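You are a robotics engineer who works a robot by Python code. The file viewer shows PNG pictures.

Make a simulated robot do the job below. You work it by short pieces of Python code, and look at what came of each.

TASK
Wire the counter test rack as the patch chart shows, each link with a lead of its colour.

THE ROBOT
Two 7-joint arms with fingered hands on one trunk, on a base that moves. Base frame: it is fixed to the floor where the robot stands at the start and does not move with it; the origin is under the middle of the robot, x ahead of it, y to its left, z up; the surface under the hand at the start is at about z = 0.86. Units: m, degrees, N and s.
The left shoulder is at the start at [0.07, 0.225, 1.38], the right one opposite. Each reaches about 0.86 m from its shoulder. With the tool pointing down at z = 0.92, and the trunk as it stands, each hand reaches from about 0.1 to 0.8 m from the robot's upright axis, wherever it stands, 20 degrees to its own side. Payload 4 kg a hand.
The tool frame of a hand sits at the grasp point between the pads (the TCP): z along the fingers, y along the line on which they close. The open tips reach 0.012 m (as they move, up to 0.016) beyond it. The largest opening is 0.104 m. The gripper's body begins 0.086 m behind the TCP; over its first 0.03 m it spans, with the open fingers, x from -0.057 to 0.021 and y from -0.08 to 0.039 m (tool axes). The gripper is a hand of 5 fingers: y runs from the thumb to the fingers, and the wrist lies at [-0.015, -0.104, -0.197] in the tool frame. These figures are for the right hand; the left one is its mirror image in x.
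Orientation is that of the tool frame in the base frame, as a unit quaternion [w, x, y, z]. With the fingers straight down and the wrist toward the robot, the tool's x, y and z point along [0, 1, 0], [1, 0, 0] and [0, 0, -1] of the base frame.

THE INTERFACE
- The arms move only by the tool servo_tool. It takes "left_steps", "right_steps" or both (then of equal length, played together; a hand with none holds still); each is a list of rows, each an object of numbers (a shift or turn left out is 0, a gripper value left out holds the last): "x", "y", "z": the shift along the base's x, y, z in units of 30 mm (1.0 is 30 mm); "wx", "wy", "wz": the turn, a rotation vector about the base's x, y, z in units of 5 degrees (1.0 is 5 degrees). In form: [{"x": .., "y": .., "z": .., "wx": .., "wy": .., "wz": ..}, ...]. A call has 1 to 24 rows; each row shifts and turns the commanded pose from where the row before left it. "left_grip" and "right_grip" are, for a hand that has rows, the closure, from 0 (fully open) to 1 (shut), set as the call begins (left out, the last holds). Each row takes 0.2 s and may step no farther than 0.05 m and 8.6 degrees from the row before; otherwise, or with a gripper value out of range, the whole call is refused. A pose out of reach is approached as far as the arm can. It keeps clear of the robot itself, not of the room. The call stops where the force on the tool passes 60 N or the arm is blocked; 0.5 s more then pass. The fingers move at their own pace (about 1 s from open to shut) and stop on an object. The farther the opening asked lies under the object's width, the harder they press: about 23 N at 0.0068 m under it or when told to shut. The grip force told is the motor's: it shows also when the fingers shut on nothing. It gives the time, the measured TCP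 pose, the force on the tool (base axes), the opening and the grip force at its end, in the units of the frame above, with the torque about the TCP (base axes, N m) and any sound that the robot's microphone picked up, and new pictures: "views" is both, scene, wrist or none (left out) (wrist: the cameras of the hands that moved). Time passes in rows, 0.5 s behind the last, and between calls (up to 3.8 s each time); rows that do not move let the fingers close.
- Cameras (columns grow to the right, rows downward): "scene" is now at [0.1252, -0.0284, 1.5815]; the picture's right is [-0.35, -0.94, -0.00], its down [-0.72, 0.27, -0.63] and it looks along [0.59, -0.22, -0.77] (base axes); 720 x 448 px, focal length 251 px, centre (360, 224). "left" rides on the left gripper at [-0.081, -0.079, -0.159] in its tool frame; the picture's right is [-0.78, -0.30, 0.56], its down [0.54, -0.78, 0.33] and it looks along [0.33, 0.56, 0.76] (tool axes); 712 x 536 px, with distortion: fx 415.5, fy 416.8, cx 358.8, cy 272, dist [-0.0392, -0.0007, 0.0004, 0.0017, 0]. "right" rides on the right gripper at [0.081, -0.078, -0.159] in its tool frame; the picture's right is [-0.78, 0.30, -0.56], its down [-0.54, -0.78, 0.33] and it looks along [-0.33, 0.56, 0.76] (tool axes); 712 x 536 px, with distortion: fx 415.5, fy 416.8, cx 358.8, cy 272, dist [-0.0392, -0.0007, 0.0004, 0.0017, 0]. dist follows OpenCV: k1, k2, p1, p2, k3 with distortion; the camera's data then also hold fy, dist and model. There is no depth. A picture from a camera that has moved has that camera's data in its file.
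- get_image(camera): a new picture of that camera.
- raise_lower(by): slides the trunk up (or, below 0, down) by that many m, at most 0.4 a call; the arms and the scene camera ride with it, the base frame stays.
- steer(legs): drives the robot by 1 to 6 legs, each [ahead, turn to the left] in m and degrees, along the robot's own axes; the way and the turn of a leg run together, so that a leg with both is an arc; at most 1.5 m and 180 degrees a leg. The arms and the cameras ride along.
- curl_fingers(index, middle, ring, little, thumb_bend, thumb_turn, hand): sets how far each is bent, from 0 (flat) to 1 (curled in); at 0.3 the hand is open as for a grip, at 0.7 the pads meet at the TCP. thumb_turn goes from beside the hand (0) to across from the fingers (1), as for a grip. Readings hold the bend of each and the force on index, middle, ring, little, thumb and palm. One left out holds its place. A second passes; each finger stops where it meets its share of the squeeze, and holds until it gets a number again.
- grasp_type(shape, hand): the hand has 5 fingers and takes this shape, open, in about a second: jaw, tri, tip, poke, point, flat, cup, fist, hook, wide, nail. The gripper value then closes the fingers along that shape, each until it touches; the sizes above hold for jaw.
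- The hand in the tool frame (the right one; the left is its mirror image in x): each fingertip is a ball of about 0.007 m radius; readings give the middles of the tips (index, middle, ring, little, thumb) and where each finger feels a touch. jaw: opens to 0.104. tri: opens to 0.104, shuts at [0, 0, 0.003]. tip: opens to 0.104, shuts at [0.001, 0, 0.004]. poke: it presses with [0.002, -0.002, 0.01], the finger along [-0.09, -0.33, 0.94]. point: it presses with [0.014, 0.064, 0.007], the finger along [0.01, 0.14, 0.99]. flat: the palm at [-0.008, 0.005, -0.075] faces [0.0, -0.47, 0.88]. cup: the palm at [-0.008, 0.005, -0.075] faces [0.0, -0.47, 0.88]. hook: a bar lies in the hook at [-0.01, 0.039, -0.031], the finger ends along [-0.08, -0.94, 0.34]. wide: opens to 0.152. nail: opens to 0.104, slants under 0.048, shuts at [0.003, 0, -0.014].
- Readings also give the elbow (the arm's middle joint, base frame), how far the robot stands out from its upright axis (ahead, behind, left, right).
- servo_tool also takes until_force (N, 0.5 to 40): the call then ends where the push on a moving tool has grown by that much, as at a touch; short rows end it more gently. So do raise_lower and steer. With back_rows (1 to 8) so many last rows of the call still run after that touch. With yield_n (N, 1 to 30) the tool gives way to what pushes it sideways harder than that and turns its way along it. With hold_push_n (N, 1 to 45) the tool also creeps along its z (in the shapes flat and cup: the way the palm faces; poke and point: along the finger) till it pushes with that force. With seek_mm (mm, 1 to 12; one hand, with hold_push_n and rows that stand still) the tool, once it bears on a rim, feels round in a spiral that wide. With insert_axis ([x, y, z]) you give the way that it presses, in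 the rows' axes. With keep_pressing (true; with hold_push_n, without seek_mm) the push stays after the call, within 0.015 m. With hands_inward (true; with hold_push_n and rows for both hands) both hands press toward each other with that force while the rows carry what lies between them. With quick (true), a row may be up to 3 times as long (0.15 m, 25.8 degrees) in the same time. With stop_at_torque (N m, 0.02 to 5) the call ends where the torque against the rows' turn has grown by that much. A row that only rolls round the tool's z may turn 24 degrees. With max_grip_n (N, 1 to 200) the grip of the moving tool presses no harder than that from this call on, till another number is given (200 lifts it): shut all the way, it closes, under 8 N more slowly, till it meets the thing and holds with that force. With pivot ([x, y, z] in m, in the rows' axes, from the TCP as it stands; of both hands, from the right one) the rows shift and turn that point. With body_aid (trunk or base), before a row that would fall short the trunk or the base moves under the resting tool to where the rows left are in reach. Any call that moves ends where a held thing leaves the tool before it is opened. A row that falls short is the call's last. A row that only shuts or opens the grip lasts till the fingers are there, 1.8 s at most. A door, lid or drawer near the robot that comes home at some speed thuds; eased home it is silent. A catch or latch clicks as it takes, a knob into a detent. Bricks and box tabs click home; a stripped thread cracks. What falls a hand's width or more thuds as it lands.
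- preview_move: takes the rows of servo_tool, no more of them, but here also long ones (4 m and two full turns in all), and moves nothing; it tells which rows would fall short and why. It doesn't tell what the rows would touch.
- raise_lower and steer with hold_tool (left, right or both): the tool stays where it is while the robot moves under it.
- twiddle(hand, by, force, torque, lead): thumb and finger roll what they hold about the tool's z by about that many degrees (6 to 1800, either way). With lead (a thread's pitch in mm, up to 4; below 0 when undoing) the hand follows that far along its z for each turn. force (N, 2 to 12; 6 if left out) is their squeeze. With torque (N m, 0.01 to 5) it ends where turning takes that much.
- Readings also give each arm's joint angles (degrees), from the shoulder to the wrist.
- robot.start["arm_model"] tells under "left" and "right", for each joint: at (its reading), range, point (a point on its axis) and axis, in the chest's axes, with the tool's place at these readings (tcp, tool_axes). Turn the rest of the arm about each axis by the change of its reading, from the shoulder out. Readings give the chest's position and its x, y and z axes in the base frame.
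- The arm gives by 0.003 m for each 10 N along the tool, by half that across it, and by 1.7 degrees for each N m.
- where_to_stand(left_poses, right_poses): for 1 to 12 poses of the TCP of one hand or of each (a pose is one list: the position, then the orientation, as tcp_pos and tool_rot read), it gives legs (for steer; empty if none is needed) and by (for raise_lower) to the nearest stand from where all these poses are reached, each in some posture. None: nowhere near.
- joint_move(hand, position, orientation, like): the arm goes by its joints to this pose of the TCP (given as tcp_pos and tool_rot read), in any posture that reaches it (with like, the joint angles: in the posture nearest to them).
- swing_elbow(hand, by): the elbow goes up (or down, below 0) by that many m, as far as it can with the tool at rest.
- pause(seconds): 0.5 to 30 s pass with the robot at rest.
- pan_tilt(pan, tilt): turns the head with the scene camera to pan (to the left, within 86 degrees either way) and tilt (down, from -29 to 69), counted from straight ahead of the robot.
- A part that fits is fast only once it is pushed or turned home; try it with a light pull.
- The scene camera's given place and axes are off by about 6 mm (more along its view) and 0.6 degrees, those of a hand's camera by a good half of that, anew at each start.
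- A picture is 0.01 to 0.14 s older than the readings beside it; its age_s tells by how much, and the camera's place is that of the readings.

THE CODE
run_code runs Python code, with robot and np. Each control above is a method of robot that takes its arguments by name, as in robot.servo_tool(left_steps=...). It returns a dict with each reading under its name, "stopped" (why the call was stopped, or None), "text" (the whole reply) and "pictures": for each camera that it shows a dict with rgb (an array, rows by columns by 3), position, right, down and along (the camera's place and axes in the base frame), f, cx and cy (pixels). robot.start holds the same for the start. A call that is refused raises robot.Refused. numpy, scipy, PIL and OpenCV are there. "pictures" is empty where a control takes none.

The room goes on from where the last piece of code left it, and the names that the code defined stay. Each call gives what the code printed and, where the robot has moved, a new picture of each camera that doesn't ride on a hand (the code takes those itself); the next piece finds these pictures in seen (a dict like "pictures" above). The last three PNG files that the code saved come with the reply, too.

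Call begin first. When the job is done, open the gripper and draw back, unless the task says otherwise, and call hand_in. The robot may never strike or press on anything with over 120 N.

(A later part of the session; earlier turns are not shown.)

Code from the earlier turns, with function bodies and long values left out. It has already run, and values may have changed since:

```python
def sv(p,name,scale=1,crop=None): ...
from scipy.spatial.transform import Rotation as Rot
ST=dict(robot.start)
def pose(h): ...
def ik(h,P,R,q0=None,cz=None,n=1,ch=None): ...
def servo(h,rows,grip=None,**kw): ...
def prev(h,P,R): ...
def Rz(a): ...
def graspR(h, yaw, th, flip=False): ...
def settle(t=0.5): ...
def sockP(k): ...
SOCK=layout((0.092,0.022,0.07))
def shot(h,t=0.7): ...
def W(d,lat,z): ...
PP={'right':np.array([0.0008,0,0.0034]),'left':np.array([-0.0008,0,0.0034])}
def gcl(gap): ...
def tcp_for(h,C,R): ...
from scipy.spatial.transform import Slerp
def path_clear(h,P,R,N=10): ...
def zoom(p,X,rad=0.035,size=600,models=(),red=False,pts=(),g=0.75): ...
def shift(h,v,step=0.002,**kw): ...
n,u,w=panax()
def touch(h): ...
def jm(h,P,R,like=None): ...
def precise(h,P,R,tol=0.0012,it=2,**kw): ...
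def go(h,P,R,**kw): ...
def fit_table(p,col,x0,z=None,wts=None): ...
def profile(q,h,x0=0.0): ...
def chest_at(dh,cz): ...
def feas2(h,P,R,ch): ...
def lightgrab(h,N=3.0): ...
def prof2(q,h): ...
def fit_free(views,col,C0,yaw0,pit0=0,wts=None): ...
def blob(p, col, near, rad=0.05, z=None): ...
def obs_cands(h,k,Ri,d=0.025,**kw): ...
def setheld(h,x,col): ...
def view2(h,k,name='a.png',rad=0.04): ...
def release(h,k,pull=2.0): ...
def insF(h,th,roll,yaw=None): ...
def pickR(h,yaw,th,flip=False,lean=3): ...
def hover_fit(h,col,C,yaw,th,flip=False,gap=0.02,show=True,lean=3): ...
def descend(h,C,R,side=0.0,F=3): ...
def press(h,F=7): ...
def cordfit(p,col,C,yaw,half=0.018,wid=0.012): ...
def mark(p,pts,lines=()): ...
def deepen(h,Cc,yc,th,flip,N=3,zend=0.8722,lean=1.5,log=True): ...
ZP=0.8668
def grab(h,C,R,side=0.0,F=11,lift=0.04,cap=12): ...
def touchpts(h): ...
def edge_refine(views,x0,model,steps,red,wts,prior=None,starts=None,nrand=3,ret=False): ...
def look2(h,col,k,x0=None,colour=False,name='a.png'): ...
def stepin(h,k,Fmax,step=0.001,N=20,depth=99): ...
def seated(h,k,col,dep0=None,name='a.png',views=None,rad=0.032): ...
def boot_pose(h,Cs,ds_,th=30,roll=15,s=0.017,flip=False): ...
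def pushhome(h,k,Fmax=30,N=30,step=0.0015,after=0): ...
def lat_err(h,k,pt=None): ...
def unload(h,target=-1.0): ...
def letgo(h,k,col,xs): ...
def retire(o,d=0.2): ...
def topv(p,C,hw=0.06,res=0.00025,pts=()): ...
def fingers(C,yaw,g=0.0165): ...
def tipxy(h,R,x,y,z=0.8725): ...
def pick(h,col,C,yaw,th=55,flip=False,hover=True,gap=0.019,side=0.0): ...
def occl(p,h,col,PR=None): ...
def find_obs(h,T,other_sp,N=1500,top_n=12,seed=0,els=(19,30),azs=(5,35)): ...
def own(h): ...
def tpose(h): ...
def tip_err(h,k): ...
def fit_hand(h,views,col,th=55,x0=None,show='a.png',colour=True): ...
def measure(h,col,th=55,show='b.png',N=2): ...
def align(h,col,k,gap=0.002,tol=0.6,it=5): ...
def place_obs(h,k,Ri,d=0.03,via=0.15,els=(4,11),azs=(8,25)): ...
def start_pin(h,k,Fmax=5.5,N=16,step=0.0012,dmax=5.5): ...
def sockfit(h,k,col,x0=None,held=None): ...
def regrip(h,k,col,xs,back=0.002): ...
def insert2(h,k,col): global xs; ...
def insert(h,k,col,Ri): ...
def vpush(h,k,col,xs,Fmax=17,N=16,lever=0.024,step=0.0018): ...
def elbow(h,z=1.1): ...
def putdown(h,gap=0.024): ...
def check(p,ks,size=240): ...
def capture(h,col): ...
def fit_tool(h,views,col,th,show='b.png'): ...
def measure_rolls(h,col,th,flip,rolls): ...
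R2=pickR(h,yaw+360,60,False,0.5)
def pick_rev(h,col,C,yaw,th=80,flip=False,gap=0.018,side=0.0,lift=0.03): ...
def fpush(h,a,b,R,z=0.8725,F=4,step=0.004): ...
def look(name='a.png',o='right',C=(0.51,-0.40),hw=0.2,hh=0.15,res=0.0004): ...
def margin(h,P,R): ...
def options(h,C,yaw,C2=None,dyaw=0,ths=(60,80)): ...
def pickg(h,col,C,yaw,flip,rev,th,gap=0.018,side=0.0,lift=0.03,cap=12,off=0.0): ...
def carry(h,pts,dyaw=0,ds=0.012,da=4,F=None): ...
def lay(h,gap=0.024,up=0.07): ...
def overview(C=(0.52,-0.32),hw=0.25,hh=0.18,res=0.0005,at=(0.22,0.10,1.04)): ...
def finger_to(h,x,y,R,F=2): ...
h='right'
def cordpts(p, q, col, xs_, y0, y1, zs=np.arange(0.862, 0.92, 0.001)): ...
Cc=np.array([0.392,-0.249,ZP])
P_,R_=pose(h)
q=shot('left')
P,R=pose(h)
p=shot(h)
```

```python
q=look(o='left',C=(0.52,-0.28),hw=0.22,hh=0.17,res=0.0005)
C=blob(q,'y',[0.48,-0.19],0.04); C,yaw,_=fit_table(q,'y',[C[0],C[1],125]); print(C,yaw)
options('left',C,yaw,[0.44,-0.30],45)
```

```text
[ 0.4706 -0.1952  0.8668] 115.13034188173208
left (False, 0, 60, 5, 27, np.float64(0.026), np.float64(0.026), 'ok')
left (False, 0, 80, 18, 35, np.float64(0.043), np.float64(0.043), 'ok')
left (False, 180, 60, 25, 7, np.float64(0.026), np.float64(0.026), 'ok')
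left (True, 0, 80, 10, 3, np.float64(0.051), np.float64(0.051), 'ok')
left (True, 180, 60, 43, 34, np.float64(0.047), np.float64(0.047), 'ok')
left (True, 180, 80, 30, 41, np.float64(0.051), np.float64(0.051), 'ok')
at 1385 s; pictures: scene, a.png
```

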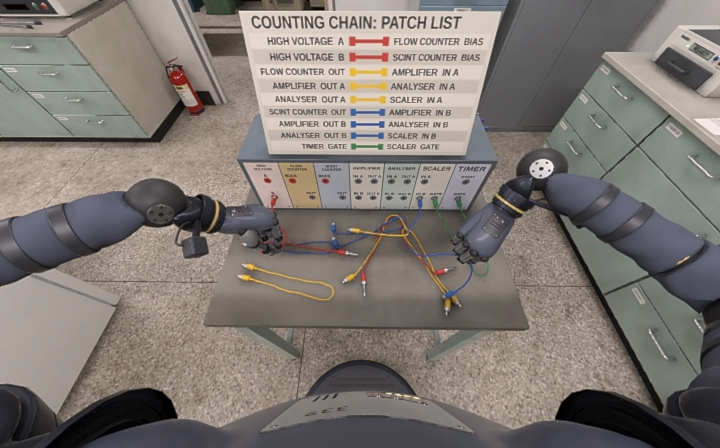

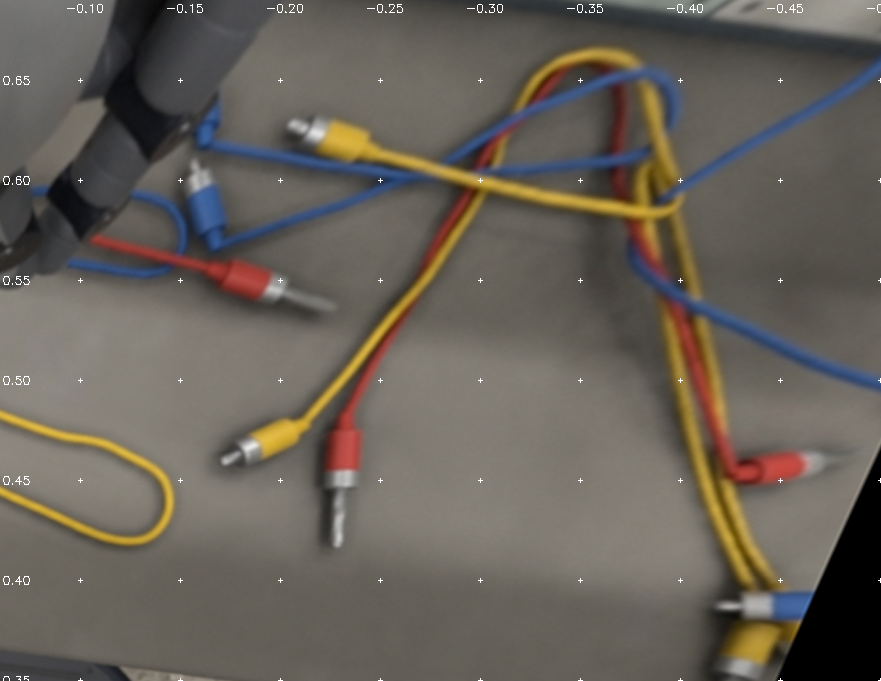

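```python
h='left'; pickg(h,'y',C,yaw,True,180,70,gap=0.018,lift=0.035)
print(path_clear(h,[0.44,-0.305,0.89],Rz(50)@pose(h)[1]))
carry(h,[[0.45,-0.25,0.905],[0.44,-0.305,0.89]],55); lay(h,0.022)
P,R=pose(h); go(h,[0.47,-0.10,1.04],graspR('left',20,72,True),quiet=True)
q=look(o='left',C=(0.52,-0.28),hw=0.22,hh=0.17,res=0.0005)
```

```text
clear (np.float64(0.051), np.float64(0.17))
plug [ 0.4694 -0.1914  0.8668] 114.79612186533292
STOP: stopped in row 7 (left hand): the force on the tool changed by as much as was asked; the commanded pose now lies on the row's line, as far along as the tool got
down: off [0.3 1.3 2.6] [-0.39, 0.08, 0.75]  [[-0.0033, 0.0183, 0.0122], -, -, -, -]
press [-1.92, 0.22, 10.46] [ 0.4688 -0.1927  0.8719]  [[-0.0029, 0.0147, 0.0114], -, -, -, -]
closed 0.0165 5.1  [[-0.0027, 0.0145, 0.0104], -, -, -, [-0.0014, -0.0071, 0.0059]]
left P [ 0.4699 -0.1918  0.9013] gap 0.0131 grip 5.3 F [-0.01, -0.01, 0.0] T [0.0, 0.04, 0.01] ff [3.9, 0.0, 0.1, 0.0, 3.7, 0.0] tips [-0.0003, 0.0118, 0.0019] [0.0002, -0.0122, 0.0017] ['left_touch: [[-0.0008, 0.0072, 0.0049], -, -, -, [-0.0012, -0.0069, 0.0037]]']
(np.float64(0.011), np.float64(0.068))
carried [ 0.439 -0.305  0.891] [0.2, 0.0, 0.5]  [[-0.0012, 0.0072, 0.0053], -, -, -, [-0.0011, -0.006, 0.0049]]
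at 1418 s; pictures: scene, b.png, a.png
```

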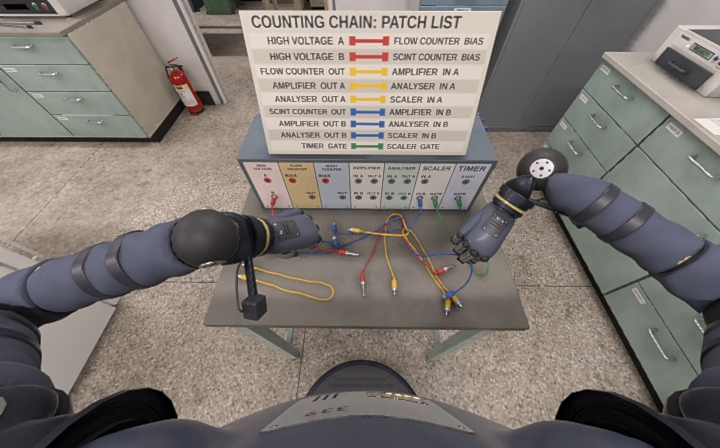

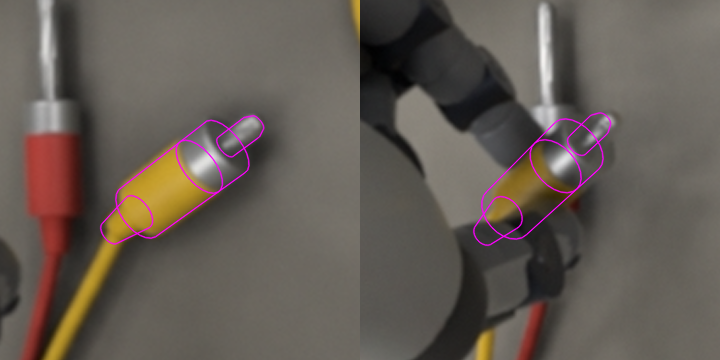

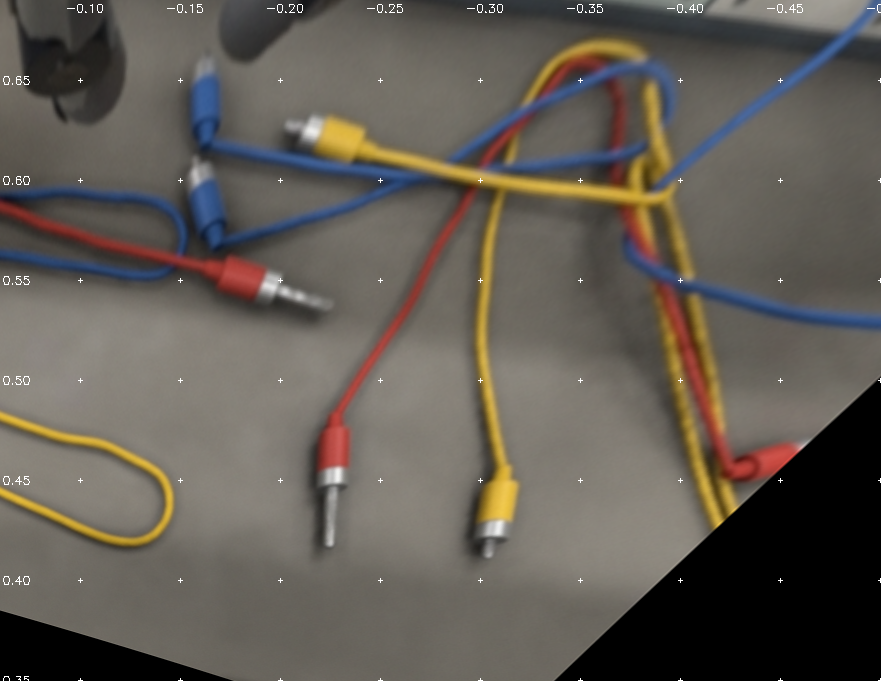

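```python
P,R=pose('left'); go('left',[0.49,0.02,1.06],R,quiet=True)
h='right'; P,R=pose(h)
go(h,[0.44,-0.40,1.02],Rz(-20)@R,ds=0.01,da=3,quiet=True,until_force=4)
R2=Rz(-85)@R; print(prev(h,[0.435,-0.25,1.015],R2)[:250])
go(h,[0.435,-0.25,1.015],R2,ds=0.012,da=4,quiet=True); settle(2); print(ST[h+'_mean force'],ST['right_joint angles'])
p=shot(h); sv(p,'a.png',1.2)
```

```text
Traceback (most recent call last):
  File "code165", line 1, in <module>
    P,R=pose('left'); go('left',[0.49,0.02,1.06],R,quiet=True)
                      ~~^^^^^^^^^^^^^^^^^^^^^^^^^^^^^^^^^^^^^^
  File "code45", line 3, in go
    if 'every row is in reach' not in t: raise RuntimeError('NOT IN REACH '+t.split('\n')[0])
                                         ^^^^^^^^^^^^^^^^^^^^^^^^^^^^^^^^^^^^^^^^^^^^^^^^^^^^
RuntimeError: NOT IN REACH left hand would fall short: row 1 (row 1: joint 4 at its end (1 is at the shoulder); short by 0.016 m and 0.0 degrees; another posture of the arm reaches the last pose; with body_aid the robot looks for a place from which the rows are in reach)
at 1418 s; pictures: scene
```

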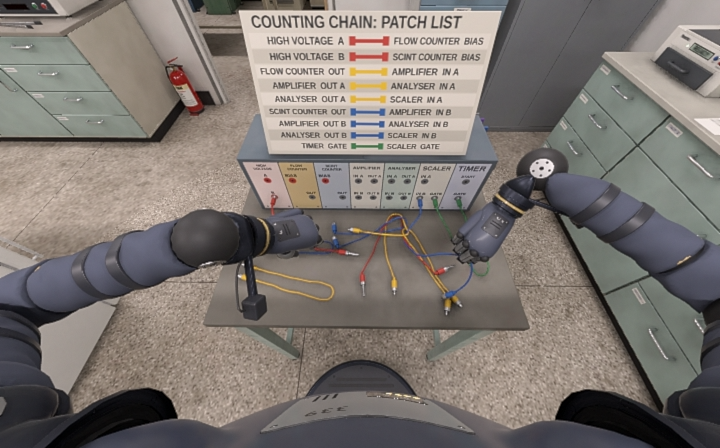

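```python
LOBS=(np.array([0.53,0.02,1.04]),graspR('left',-20,72,True))
go('left',[0.52,-0.08,1.03],graspR('left',0,72,True),quiet=True); go('left',*LOBS,quiet=True)
h='right'; P,R=pose(h)
go(h,[0.44,-0.40,1.02],Rz(-20)@R,ds=0.01,da=3,quiet=True,until_force=4)
R2=Rz(-80)@R; print(prev(h,[0.435,-0.25,1.015],R2)[:250])
go(h,[0.435,-0.25,1.015],R2,ds=0.012,da=4,quiet=True); settle(2); print(ST[h+'_mean force'],ST['right_joint angles'])
p=shot(h); sv(p,'a.png',1.2)
```

```text
every row is in reach
right fingertips at the last pose, as now bent (base frame): [[0.437, -0.246, 1.011], [0.433, -0.251, 1.07], [0.444, -0.262, 1.08], [0.452, -0.269, 1.088], [0.433, -0.254, 1.011]]
[-0.1, 0.17, -0.08] [16.9, 17.5, -39.2, 136.6, -153.4, 96.9, 172.4]
at 1430 s; pictures: scene, a.png
```

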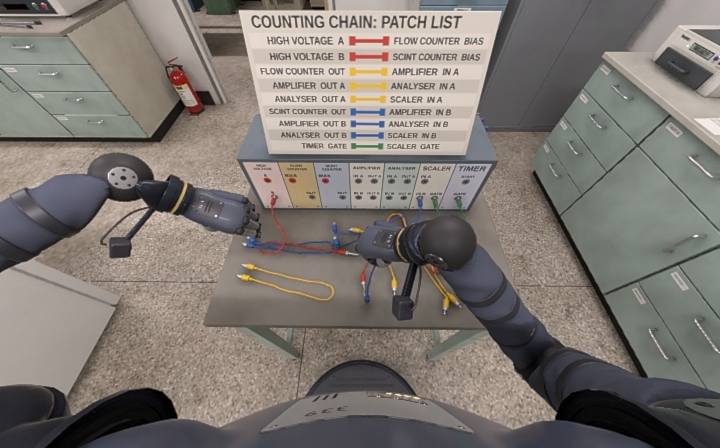

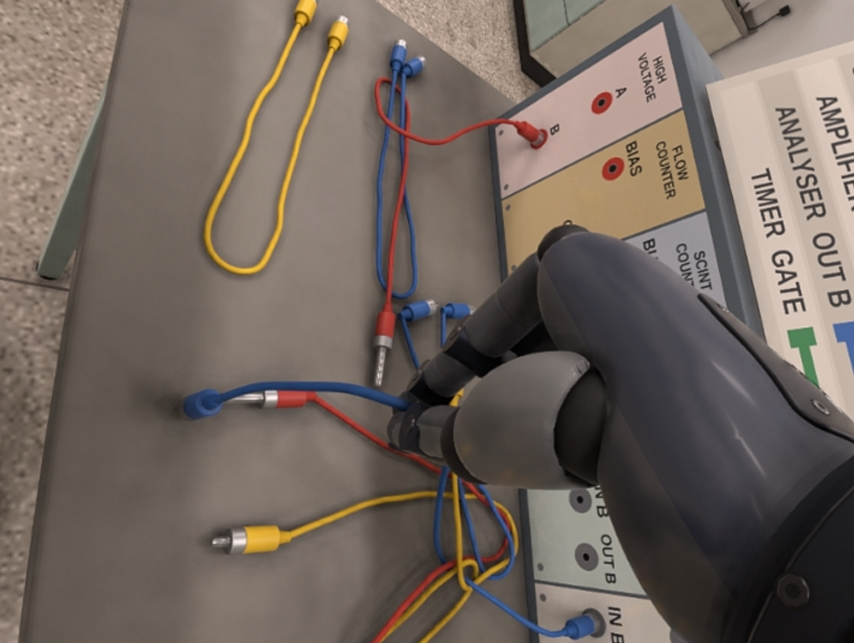

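```python
P,R=pose(h)
go(h,[0.435,-0.26,0.97],Rz(5)@R,ds=0.008,quiet=True)
go(h,[0.425,-0.30,0.925],Rz(10)@R,ds=0.008,quiet=True)
go(h,[0.405,-0.34,0.885],Rz(10)@R,ds=0.008,quiet=True); p=shot(h); sv(p,'a.png',1.2)
```

```text
at 1436 s; pictures: scene, a.png
```

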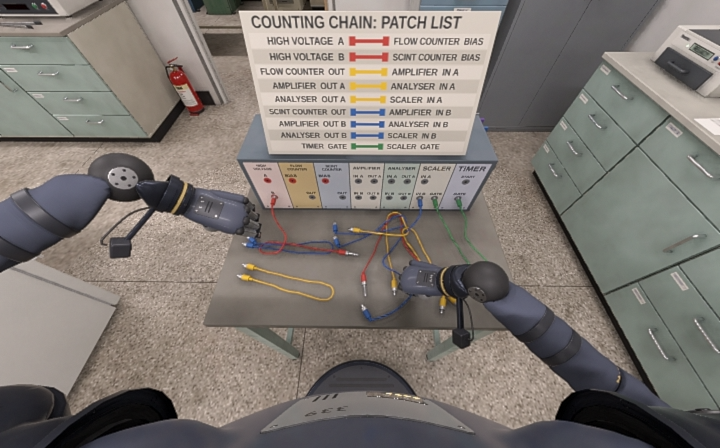

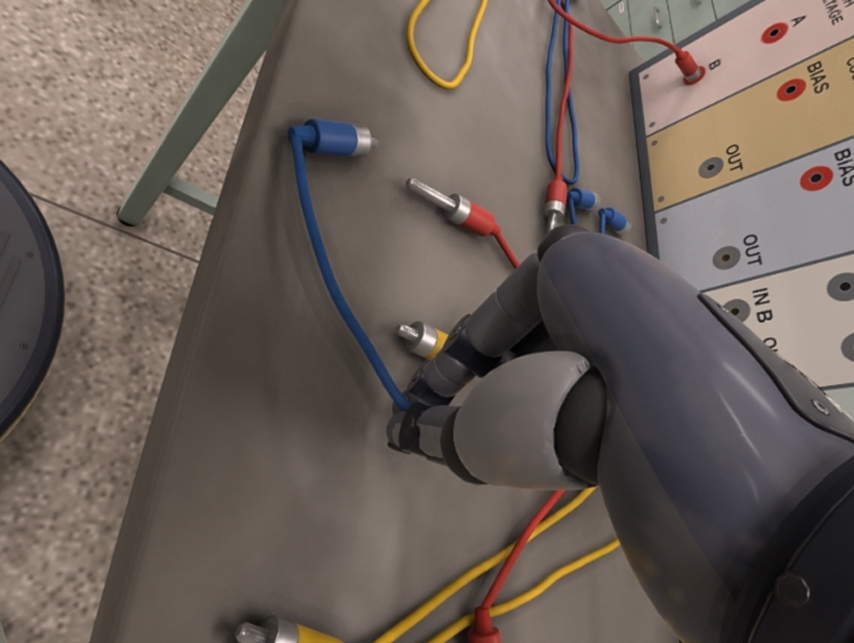

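```python
go(h,[0.425,-0.355,0.876],pose(h)[1],ds=0.005,quiet=True)
servo(h,[{}]*6,grip=gcl(0.03),max_grip_n=200); p=shot(h); sv(p,'b.png',1.0)
shift(h,[0,0,0.07],0.008)
P,R=pose(h); go(h,W(0.20,0.10,1.05),R,quiet=True); print(ST['right_joint angles'])
jm(h,W(0.21,0.10,1.05),graspR('right',-20,72,True),like=[50,70,-70,125,70,-45,-35])
p=look(C=(0.50,-0.33),hw=0.25,hh=0.18,res=0.0005)
```

```text
[21.7, 45.7, -18.9, 129.6, -112.3, 84.0, 153.5]
right jm None [ 0.4635 -0.4039  1.0508] [54.2, 71.2, -65.2, 134.3, 71.2, -50.6, -21.1]
at 1449 s; pictures: scene, b.png, a.png
```

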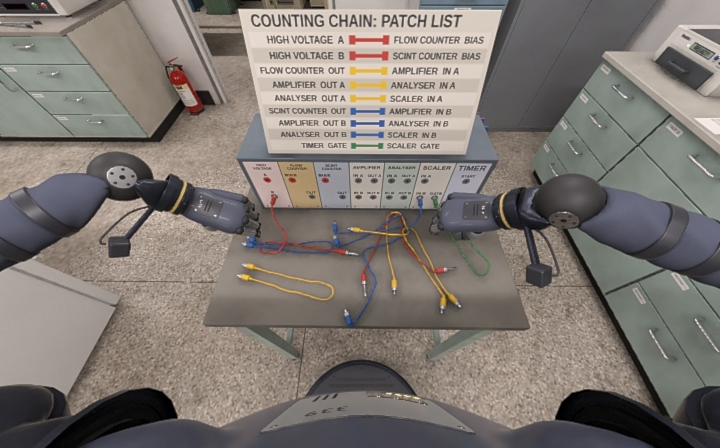

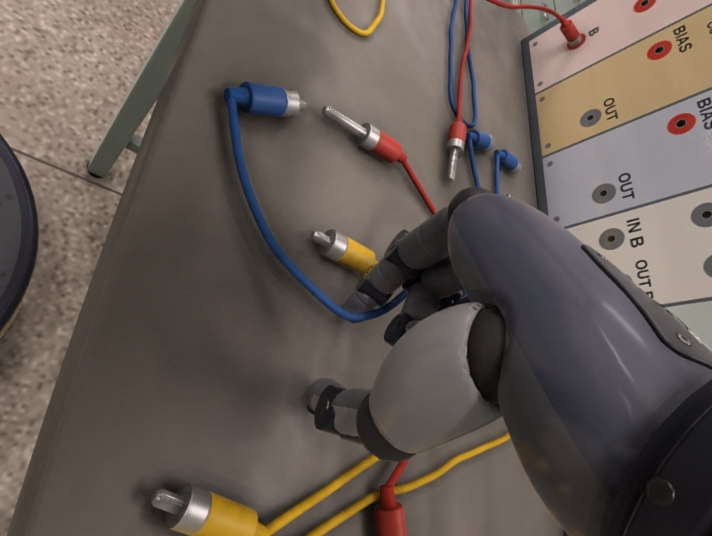

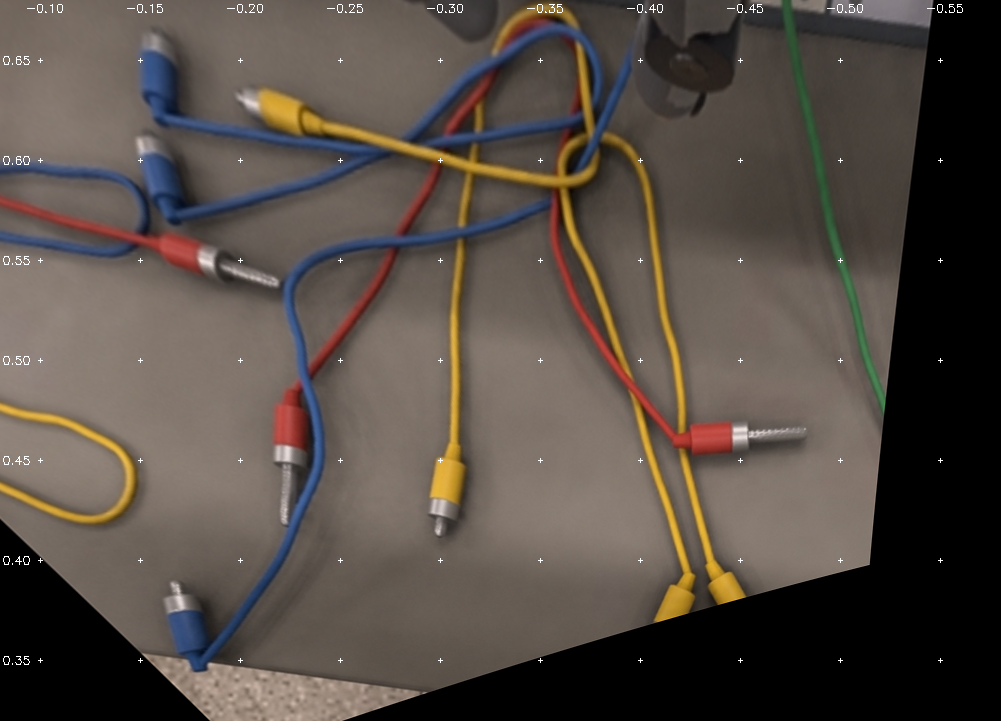

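```python
C,yaw,_=fit_table(p,'b',[0.363,-0.173,15]); print(C,yaw)
options('right',C,yaw,[0.385,-0.54],-90); print(); options('right',C,yaw,[0.385,-0.54],90)
```

```text
[ 0.3629 -0.1764  0.8668] 16.95427540464651
right (False, 0, 60, 14, 3, np.float64(0.026), np.float64(0.026), 'jm')
right (False, 0, 80, 3, 7, np.float64(0.043), np.float64(0.043), 'jm')
right (False, 180, 60, 30, 42, np.float64(0.026), np.float64(0.026), 'ok')
right (False, 180, 80, 39, 27, np.float64(0.043), np.float64(0.043), 'ok')
right (True, 0, 60, 20, 13, np.float64(0.047), np.float64(0.047), 'ok')
right (True, 0, 80, 28, 17, np.float64(0.051), np.float64(0.051), 'ok')
right (True, 180, 60, 3, 3, np.float64(0.047), np.float64(0.047), 'ok')

right (False, 0, 60, 14, 42, np.float64(0.026), np.float64(0.026), 'jm')
right (False, 0, 80, 3, 27, np.float64(0.043), np.float64(0.043), 'jm')
right (False, 180, 60, 30, 3, np.float64(0.026), np.float64(0.026), 'ok')
right (False, 180, 80, 39, 7, np.float64(0.043), np.float64(0.043), 'ok')
right (True, 0, 60, 20, 3, np.float64(0.047), np.float64(0.047), 'ok')
right (True, 0, 80, 28, 6, np.float64(0.051), np.float64(0.051), 'ok')
right (True, 180, 60, 3, 13, np.float64(0.047), np.float64(0.047), 'ok')
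at 1449 s; pictures: scene
```

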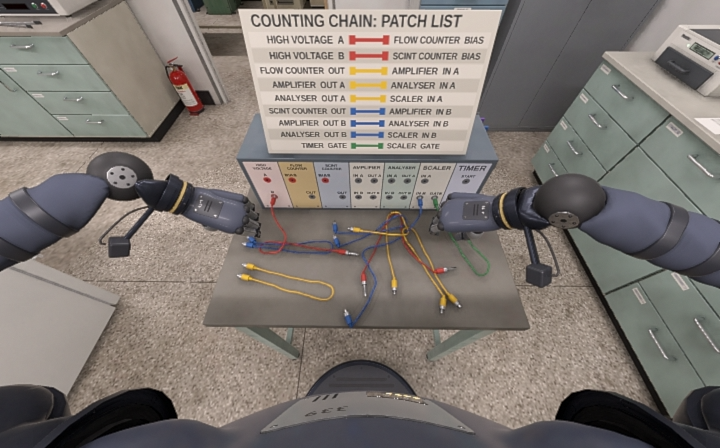

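```python
go('left',[0.53,0.16,1.05],graspR('left',-35,72,True),quiet=True)
C,yaw,_=fit_table(p,'r',[0.461,-0.436,-88]); print(C,yaw)
pickg(h,'r',C,yaw,True,180,75,gap=0.018,off=0.003,lift=0.035); print(ST['right_joint angles'])
carry(h,[[0.455,-0.37,0.92],[0.48,-0.28,0.925],[0.535,-0.21,0.92]],-120,ds=0.016,da=6)
q=look(o='left',C=(0.52,-0.28),hw=0.22,hh=0.17,res=0.0005); print(ST['right_joint angles'])
```

```text
[ 0.46   -0.4353  0.8668] -86.16641779306975
clear (np.float64(0.051), np.float64(0.462))
plug [ 0.4589 -0.4342  0.8668] -85.65476960083073
STOP: stopped in row 5 (right hand): the force on the tool changed by as much as was asked; the commanded pose now lies on the row's line, as far along as the tool got
down: off [-1.1 -0.1  2.8] [0.45, 0.14, 0.45]  [[0.0034, 0.0178, 0.013], -, -, -, -]
press [0.29, -1.32, 11.68] [ 0.4575 -0.4382  0.8725]  [[0.0029, 0.0167, 0.012], -, -, -, -]
closed 0.008 5.3  [[0.0024, 0.0125, 0.0109], -, -, -, [-0.0001, -0.0065, 0.0052]]
right P [ 0.4589 -0.4376  0.9034] gap 0.0077 grip 5.7 F [-0.23, 0.17, -0.11] T [-0.02, -0.01, -0.01] ff [5.4, 0.1, 0.0, 0.1, 5.5, 0.1] tips [0.001, 0.011, 0.0041] [0.0007, -0.0132, 0.0034] ['right_touch: [[0.0013, 0.0057, 0.0062], -, -, -, [0.0006, -0.0069, 0.005]]']
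[57.1, 41.0, -78.2, 86.0, 96.5, -102.7, -151.8]
carried [ 0.535 -0.209  0.922] [0.2, -0.2, 0.6]  [[0.0012, 0.0061, 0.0058], -, -, -, [0.0016, -0.0063, 0.0056]]
[40.8, 25.3, -68.3, 108.3, 34.8, -62.2, -4.0]
at 1475 s; pictures: scene, b.png, a.png
```

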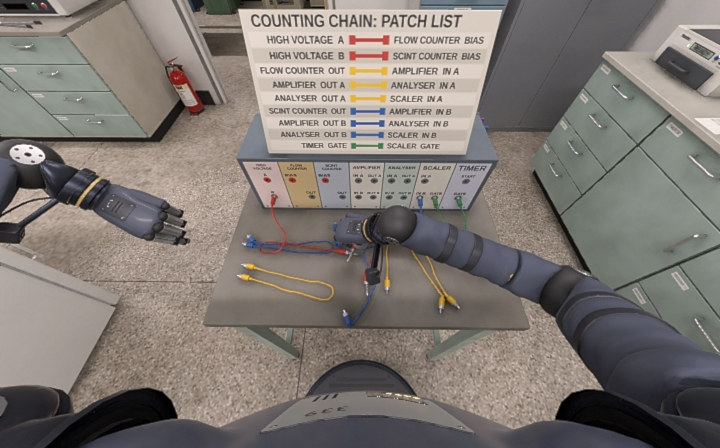

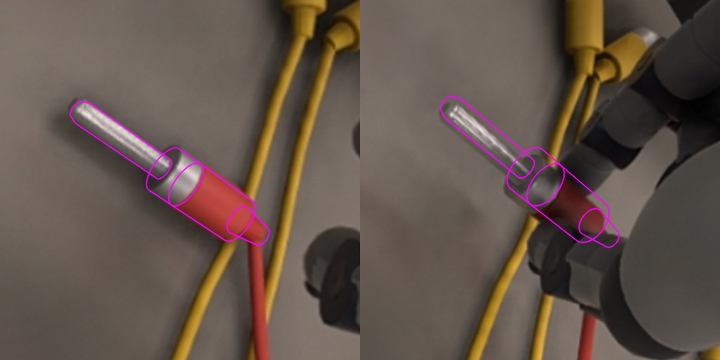

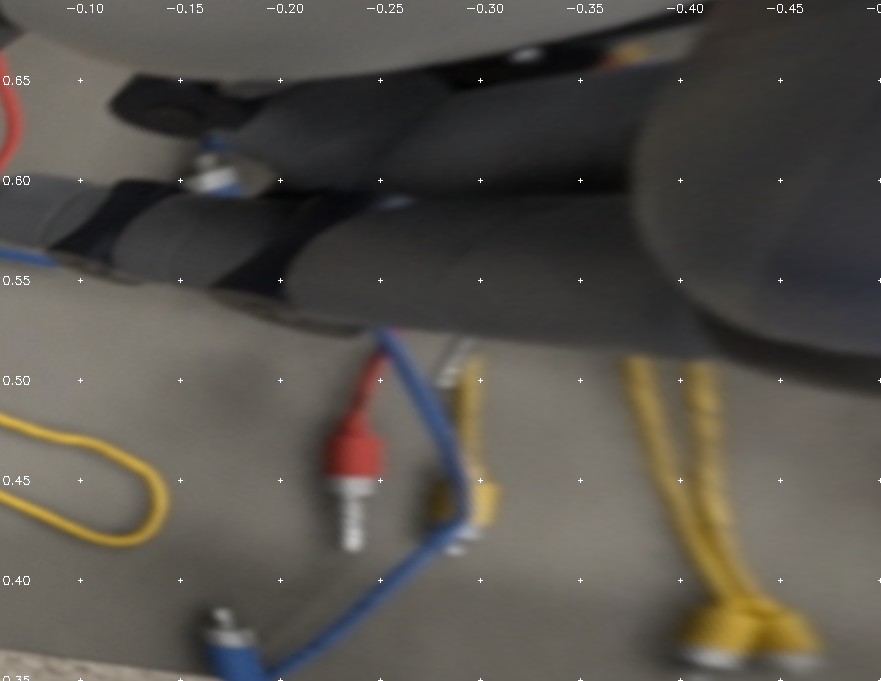

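```python
carry(h,[[0.53,-0.15,0.90],[0.522,-0.09,0.888]],-35,ds=0.008); lay(h,0.022)
p=overview(at=(0.21,0.05,1.05),C=(0.52,-0.26),hw=0.26)
```

```text
carried [ 0.521 -0.089  0.892] [0.7, 0.0, -0.5]  [[0.0005, 0.0059, 0.0061], -, -, -, [0.0011, -0.0066, 0.0052]]
STOP: stopped in row 7 (right hand): the force on the tool changed by as much as was asked; the commanded pose now lies on the row's line, as far along as the tool got
at 1489 s; pictures: scene, a.png
```

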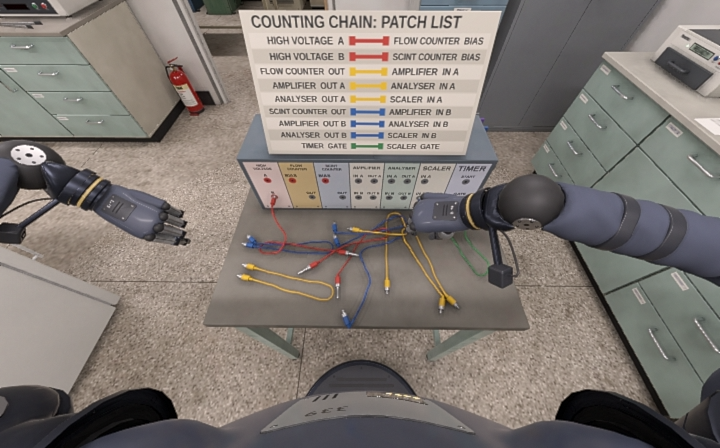

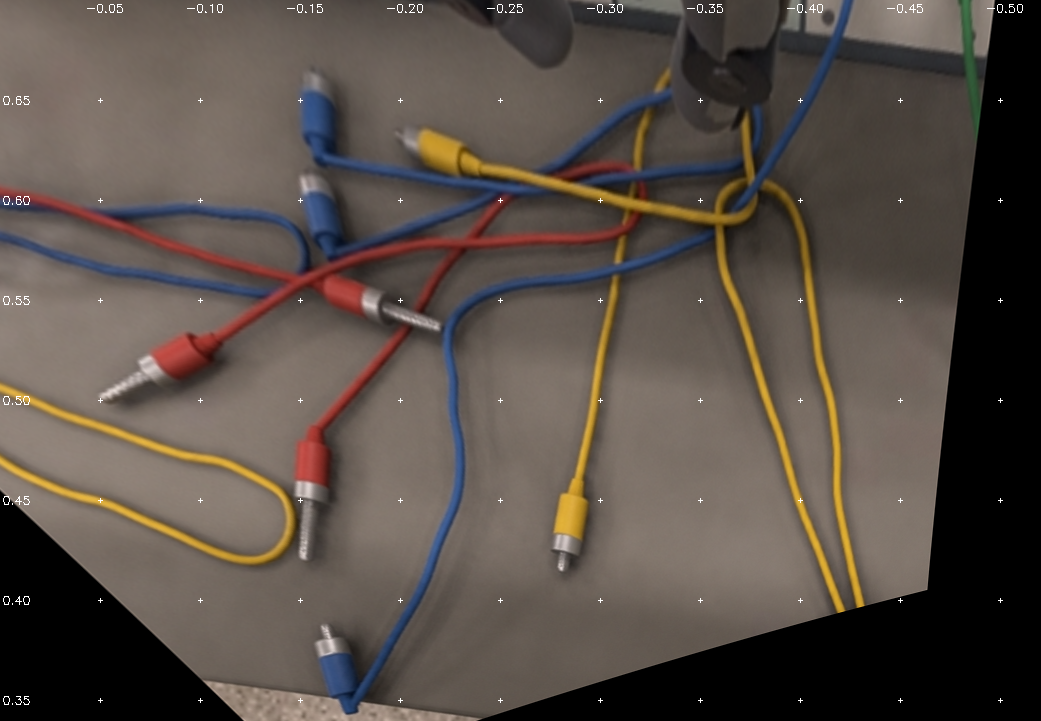

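```python
C,yaw,_=fit_table(p,'y',[0.625,-0.222,70]); print(C,yaw)
options('right',C,yaw,[0.46,-0.46],120)
```

```text
[ 0.6192 -0.2282  0.8668] 68.34749321050158
right (False, 0, 60, 44, 14, np.float64(0.026), np.float64(0.013), 'ok')
right (False, 0, 80, 35, 28, np.float64(0.043), np.float64(0.043), 'ok')
right (True, 0, 60, 19, 3, np.float64(-0.054), np.float64(0.042), 'ok')
right (True, 180, 60, 12, 36, np.float64(0.033), np.float64(0.047), 'ok')
right (True, 180, 80, 22, 44, np.float64(0.04), np.float64(0.051), 'ok')
at 1489 s; pictures: scene
```

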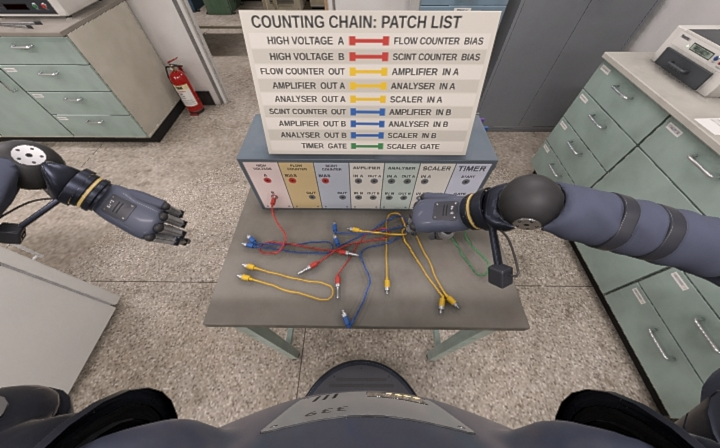

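```python
pickg(h,'y',C,yaw,True,180,80,gap=0.02,off=0.002,lift=0.035); print(ST['right_joint angles'])
carry(h,[[0.55,-0.24,0.925],[0.47,-0.32,0.93],[0.45,-0.41,0.92],[0.455,-0.465,0.89]],135,ds=0.016,da=6)
lay(h,0.022); p=overview(at=(0.22,0.08,1.05),C=(0.50,-0.30),hw=0.26)
```

```text
clear (np.float64(0.027), np.float64(0.175))
plug [ 0.62   -0.2261  0.8668] 68.07699324771748
STOP: stopped in row 6 (right hand): the force on the tool changed by as much as was asked; the commanded pose now lies on the row's line, as far along as the tool got
down: off [0.8 0.6 2.5] [0.2, 0.0, 0.74] None
press [-1.67, -0.6, 11.71] [ 0.6211 -0.2233  0.8729]  [[0.0029, 0.0193, 0.012], -, -, -, [0.0031, -0.0199, 0.0112]]
closed 0.0047 5.5  [[0.0022, 0.0116, 0.0089], -, -, -, [0.0001, -0.007, 0.0054]]
right P [ 0.6207 -0.2234  0.902 ] gap 0.0035 grip 5.9 F [0.21, -0.5, -0.09] T [0.02, 0.02, 0.0] ff [6.8, 0.1, 0.0, 0.0, 7.1, 0.0] tips [0.0011, 0.0147, 0.0051] [-0.0008, -0.0084, 0.0041] ['right_touch: [[0.0003, 0.0098, 0.0063], -, -, -, [0.0001, -0.0034, 0.0049]]']
[49.1, 2.3, -73.4, 78.0, 9.4, -96.0, 76.7]
carried [ 0.456 -0.465  0.891] [-0.2, 0.6, -0.5]  [[0.0012, 0.0106, 0.0053], -, -, -, [-0.0007, -0.0026, 0.004]]
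at 1525 s; pictures: scene, b.png, a.png
```

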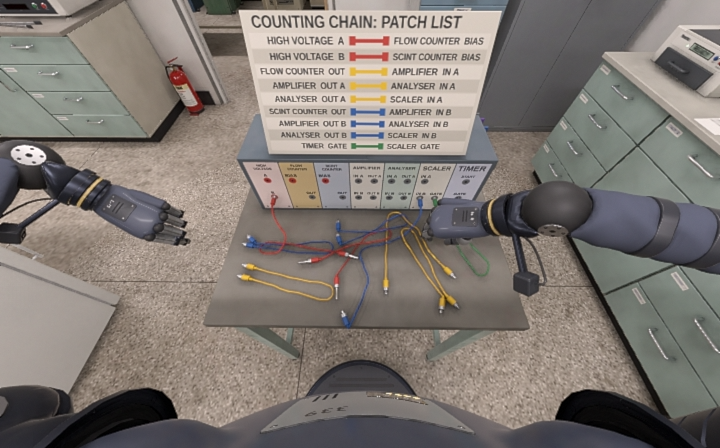

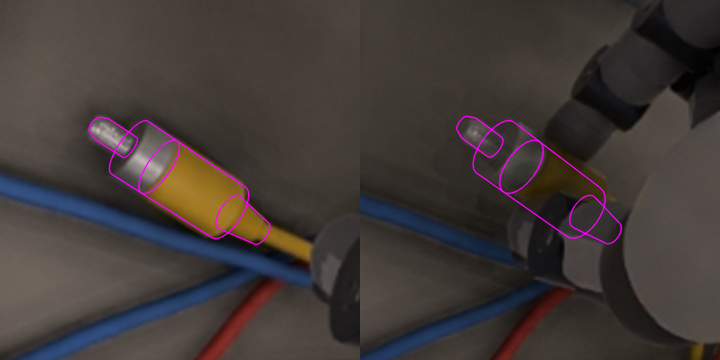

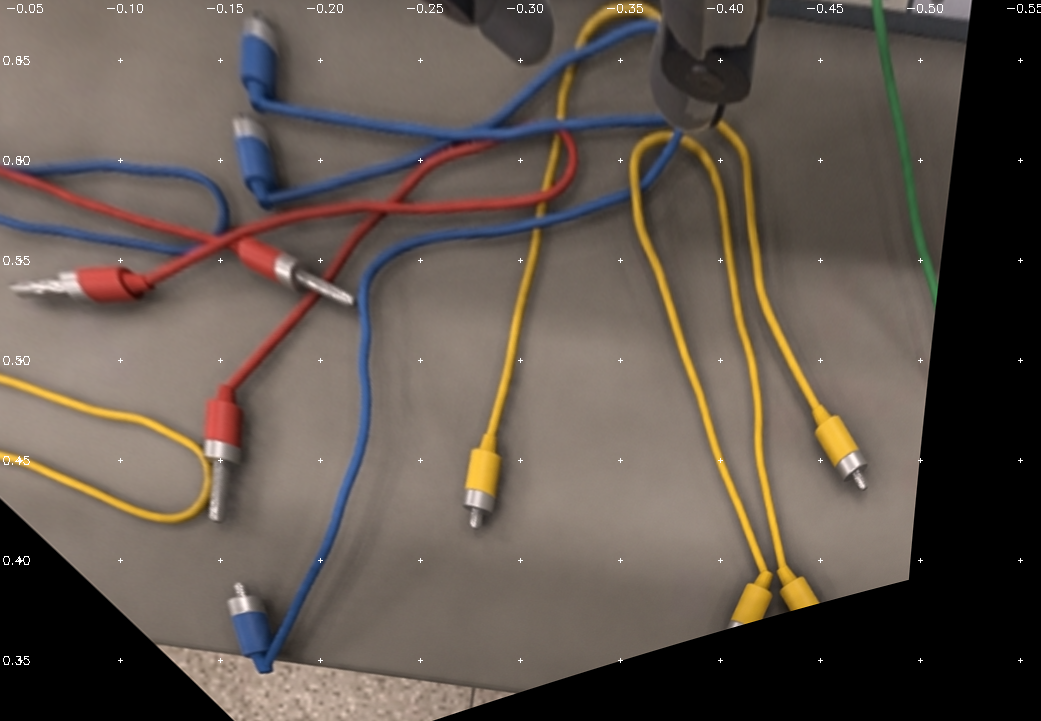

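```python
C,yaw,_=fit_table(p,'b',[0.365,-0.165,15]); print(C,yaw)
k='AnOB'; Ri=insF(h,48,0)
pickg(h,'b',C,yaw,True,0,51,gap=0.018,off=0.002,lift=0.035)
def carry_ins(h,k,Ri,pts,d=0.07,ds=0.016,da=5):
    P0,R0_=pose(h); c0=P0+R0_@PP[h]; pts=[np.array(q,float) for q in pts]+[W(d,SOCK[k][0],sockP(k)[2]+0.008)]
    L=np.cumsum([np.linalg.norm(b-a) for a,b in zip([c0]+pts[:-1],pts)]); sl=Slerp([0,1],Rot.from_matrix([R0_,Ri]))
    for q,l in zip(pts,L):
        R=sl(min(1,l/L[-2] if len(L)>1 else 1)).as_matrix(); go(h,q-R@PP[h],R,ds=ds,da=da,quiet=True)
        if touchpts(h) is None: raise RuntimeError('slipped near %s'%np.round(q,3))
    print('carried',np.round(pose(h)[0],3),ST[h+'_force'],touch(h),ST[h+'_joint angles'])
carry_ins(h,k,Ri,[[0.41,-0.25,0.94],[0.47,-0.35,0.955],[0.55,-0.375,0.945]])
p=shot(h); sv(p,'a.png',1.2)
```

```text
[ 0.362  -0.1688  0.8668] 17.912729031900643
clear (np.float64(0.05), np.float64(0.3))
plug [ 0.3623 -0.1704  0.8668] 16.587498698048133
STOP: stopped in row 8 (right hand): the force on the tool changed by as much as was asked; the commanded pose now lies on the row's line, as far along as the tool got
down: off [-1.9  0.6  2.3] [-0.05, -0.01, 1.3]  [[0.0037, 0.0173, 0.0126], -, -, -, -]
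press [0.22, -2.09, 12.63] [ 0.3606 -0.1706  0.8721]  [[0.0033, 0.0176, 0.0122], -, -, -, [0.0037, -0.0191, 0.0116]]
closed 0.0027 5.1  [[0.0023, 0.0116, 0.0097], -, -, -, [-0.0001, -0.0074, 0.0047]]
right P [ 0.3622 -0.1703  0.9018] gap 0.0022 grip 5.8 F [-0.06, -0.31, -0.48] T [-0.01, 0.0, 0.01] ff [6.7, 0.0, 0.0, 0.0, 6.7, 0.1] tips [0.0002, 0.0108, 0.0055] [0.0002, -0.0131, 0.0034] ['right_touch: [[0.0013, 0.0056, 0.0051], -, -, -, [0.0002, -0.0059, 0.0056]]']
carried [ 0.61  -0.367  0.939] [0.7, 0.5, -1.2]  [[0.0018, 0.0053, 0.0054], -, -, -, [0.0005, -0.007, 0.0048]] [68.2, 50.6, -101.5, 105.9, 29.6, -18.0, -11.7]
at 1551 s; pictures: scene, b.png, a.png
```

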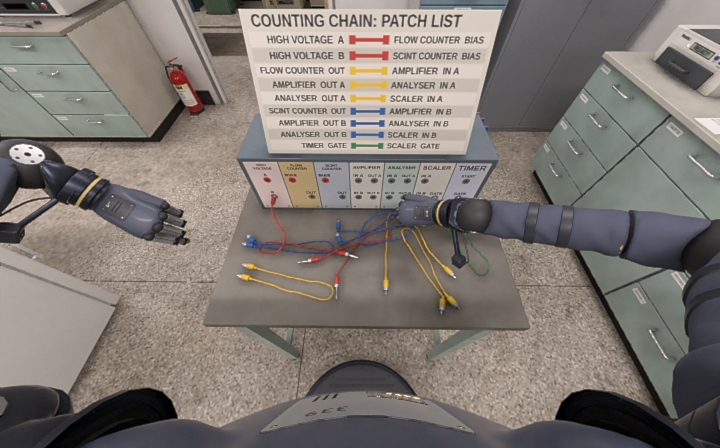

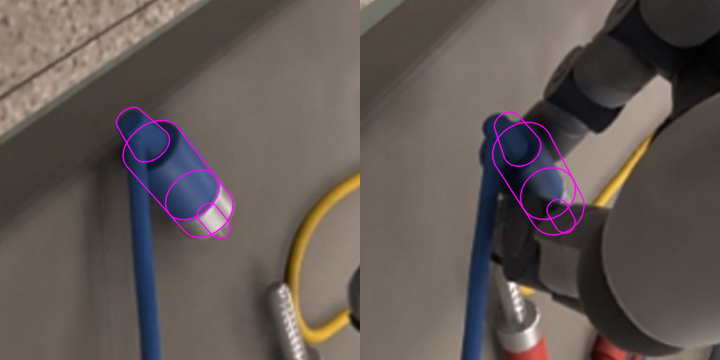

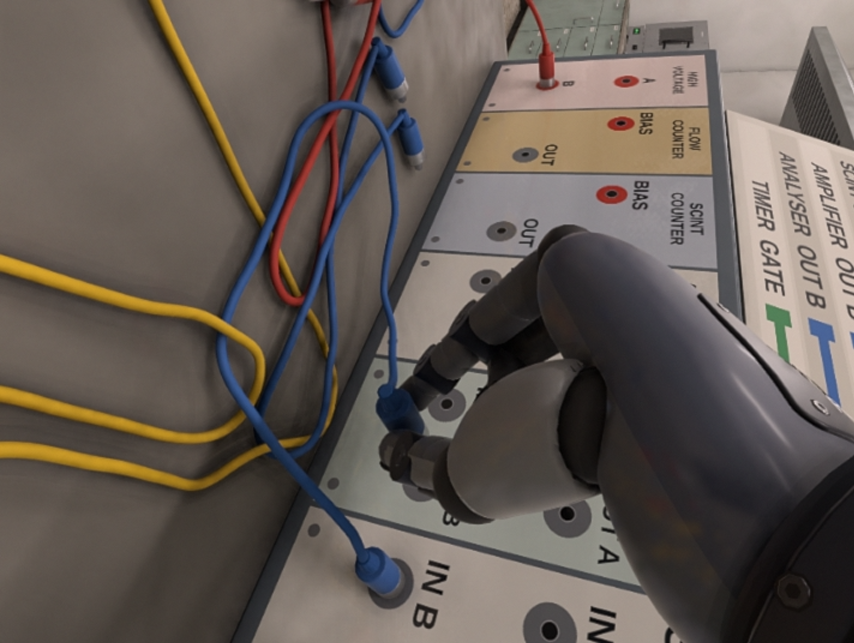

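```python
t=place_obs(h,k,Ri,els=(8,15))
measure(h,'b',th=-50); print(touch(h))
```

```text
obs dist/az/el/roll [  0.31  14.48   8.03 104.1 ]
Traceback (most recent call last):
  File "code175", line 1, in <module>
    t=place_obs(h,k,Ri,els=(8,15))
  File "code99", line 49, in place_obs
    print('obs dist/az/el/roll',np.round(t[3:7],2)); go(o,Pv,t[2],quiet=True); go(o,t[1],t[2],quiet=True); return t
                                                                               ~~^^^^^^^^^^^^^^^^^^^^^^^^
  File "code45", line 3, in go
    if 'every row is in reach' not in t: raise RuntimeError('NOT IN REACH '+t.split('\n')[0])
                                         ^^^^^^^^^^^^^^^^^^^^^^^^^^^^^^^^^^^^^^^^^^^^^^^^^^^^
RuntimeError: NOT IN REACH left hand would fall short: row 2, 4, 5, 6, 7, 8 (row 2: joint 7 at its end (1 is at the shoulder); short by 0.02 m and 1.0 degrees; another posture of the arm reaches the last pose; with body_aid the robot looks for a place from which the rows are in reach)
at 1556 s; pictures: scene
```

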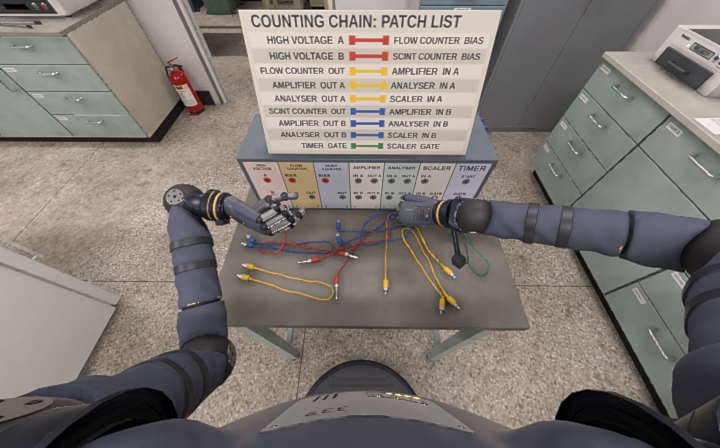

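```python
print(pose('left'),ST['left_joint angles'])
Ro=Rot.from_matrix(np.array([[-0.2468,-0.7912,0.5595],[0.0928,-0.594,-0.7991],[0.9646,-0.1453,0.2201]])).as_matrix(); OBS0=(np.array([0.6142,-0.3137,1.0526])-sockP('ScIB'),Ro)
Ps=W(0.22,-0.33,1.13); print(prev('left',Ps,pose('left')[1])[:250]); print(ik('left',Ps,Ro,q0=[24.2,51.3,-39.5,95.6,-26.8,56.9,-23.1])[0])
```

```text
(array([ 0.5711, -0.0927,  1.0739]), array([[-0.2704, -0.8709,  0.4104],
       [-0.0613, -0.4099, -0.9101],
       [ 0.9608, -0.2713,  0.0574]])) [15.9, 7.8, 16.8, 96.0, 95.0, -112.2, -172.1]
every row is in reach
left fingertips at the last pose, as now bent (base frame): [[0.497, 0.012, 1.124], [0.493, 0.067, 1.136], [0.488, 0.074, 1.151], [0.483, 0.081, 1.162], [0.527, 0.029, 1.134]]
(np.float64(0.0001319290053126536), array([  9.0927,  84.4116, -40.7028, 106.3134,   3.1845,  68.0456, -47.65  ]))
at 1556 s; pictures: scene
```

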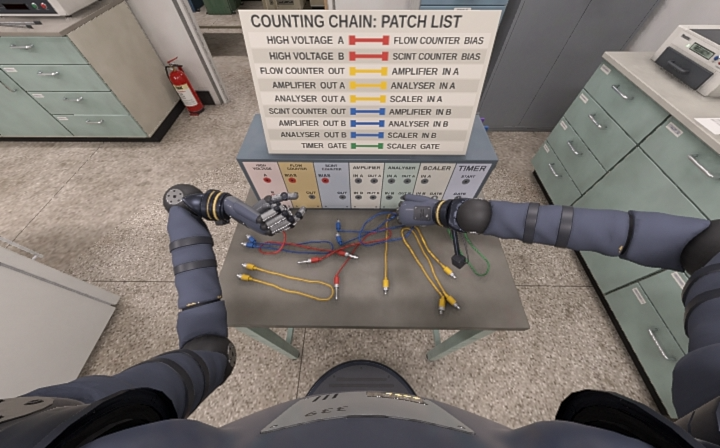

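```python
go('left',Ps,pose('left')[1],quiet=True); jm('left',Ps,Ro,like=[9,80,-40,106,3,68,-47])
def obs_to(k,dz=0.0,dd=0.0,dl=0.0):
    P=sockP(k)+OBS0[0]+[0,0,dz]-dd*n+dl*u; Pv=P-0.12*u-0.04*n+[0,0,0.04]
    print('obs clear',path_clear('left',Pv,OBS0[1])); go('left',Pv,OBS0[1],quiet=True); go('left',P,OBS0[1],quiet=True)
obs_to(k,dz=0.01); print(touch(h))
measure(h,'b',th=-50); print(touch(h))
```

```text
left jm None [0.5107 0.0237 1.129 ] [5.3, 84.3, -37.0, 106.4, 3.0, 68.1, -47.8]
obs clear (np.float64(0.097), np.float64(0.18))
 [[0.0012, 0.0058, 0.0049], -, -, -, [0.0, -0.0066, 0.0047]]
held: C [ 3.4 -1.   4.7] e 2.7 theta -51.3 side -1.0 tip [-18.4  -1.5  22.2]
held: C [5.9 0.1 5.5] e 5.2 theta -42.3 side 3.3 tip [-12.9   1.7  26.2]
held: C [ 5.2 -1.4  3. ] e 2.6 theta -48.7 side -0.5 tip [-15.9  -1.6  21.5]
held: C [ 5.3 -0.5  3. ] e 2.4 theta -53.5 side -3.2 tip [-17.1  -2.1  19.6]
 [[0.0007, 0.007, 0.005], -, -, -, [0.0006, -0.0069, 0.005]]
at 1571 s; pictures: scene, b.png
```

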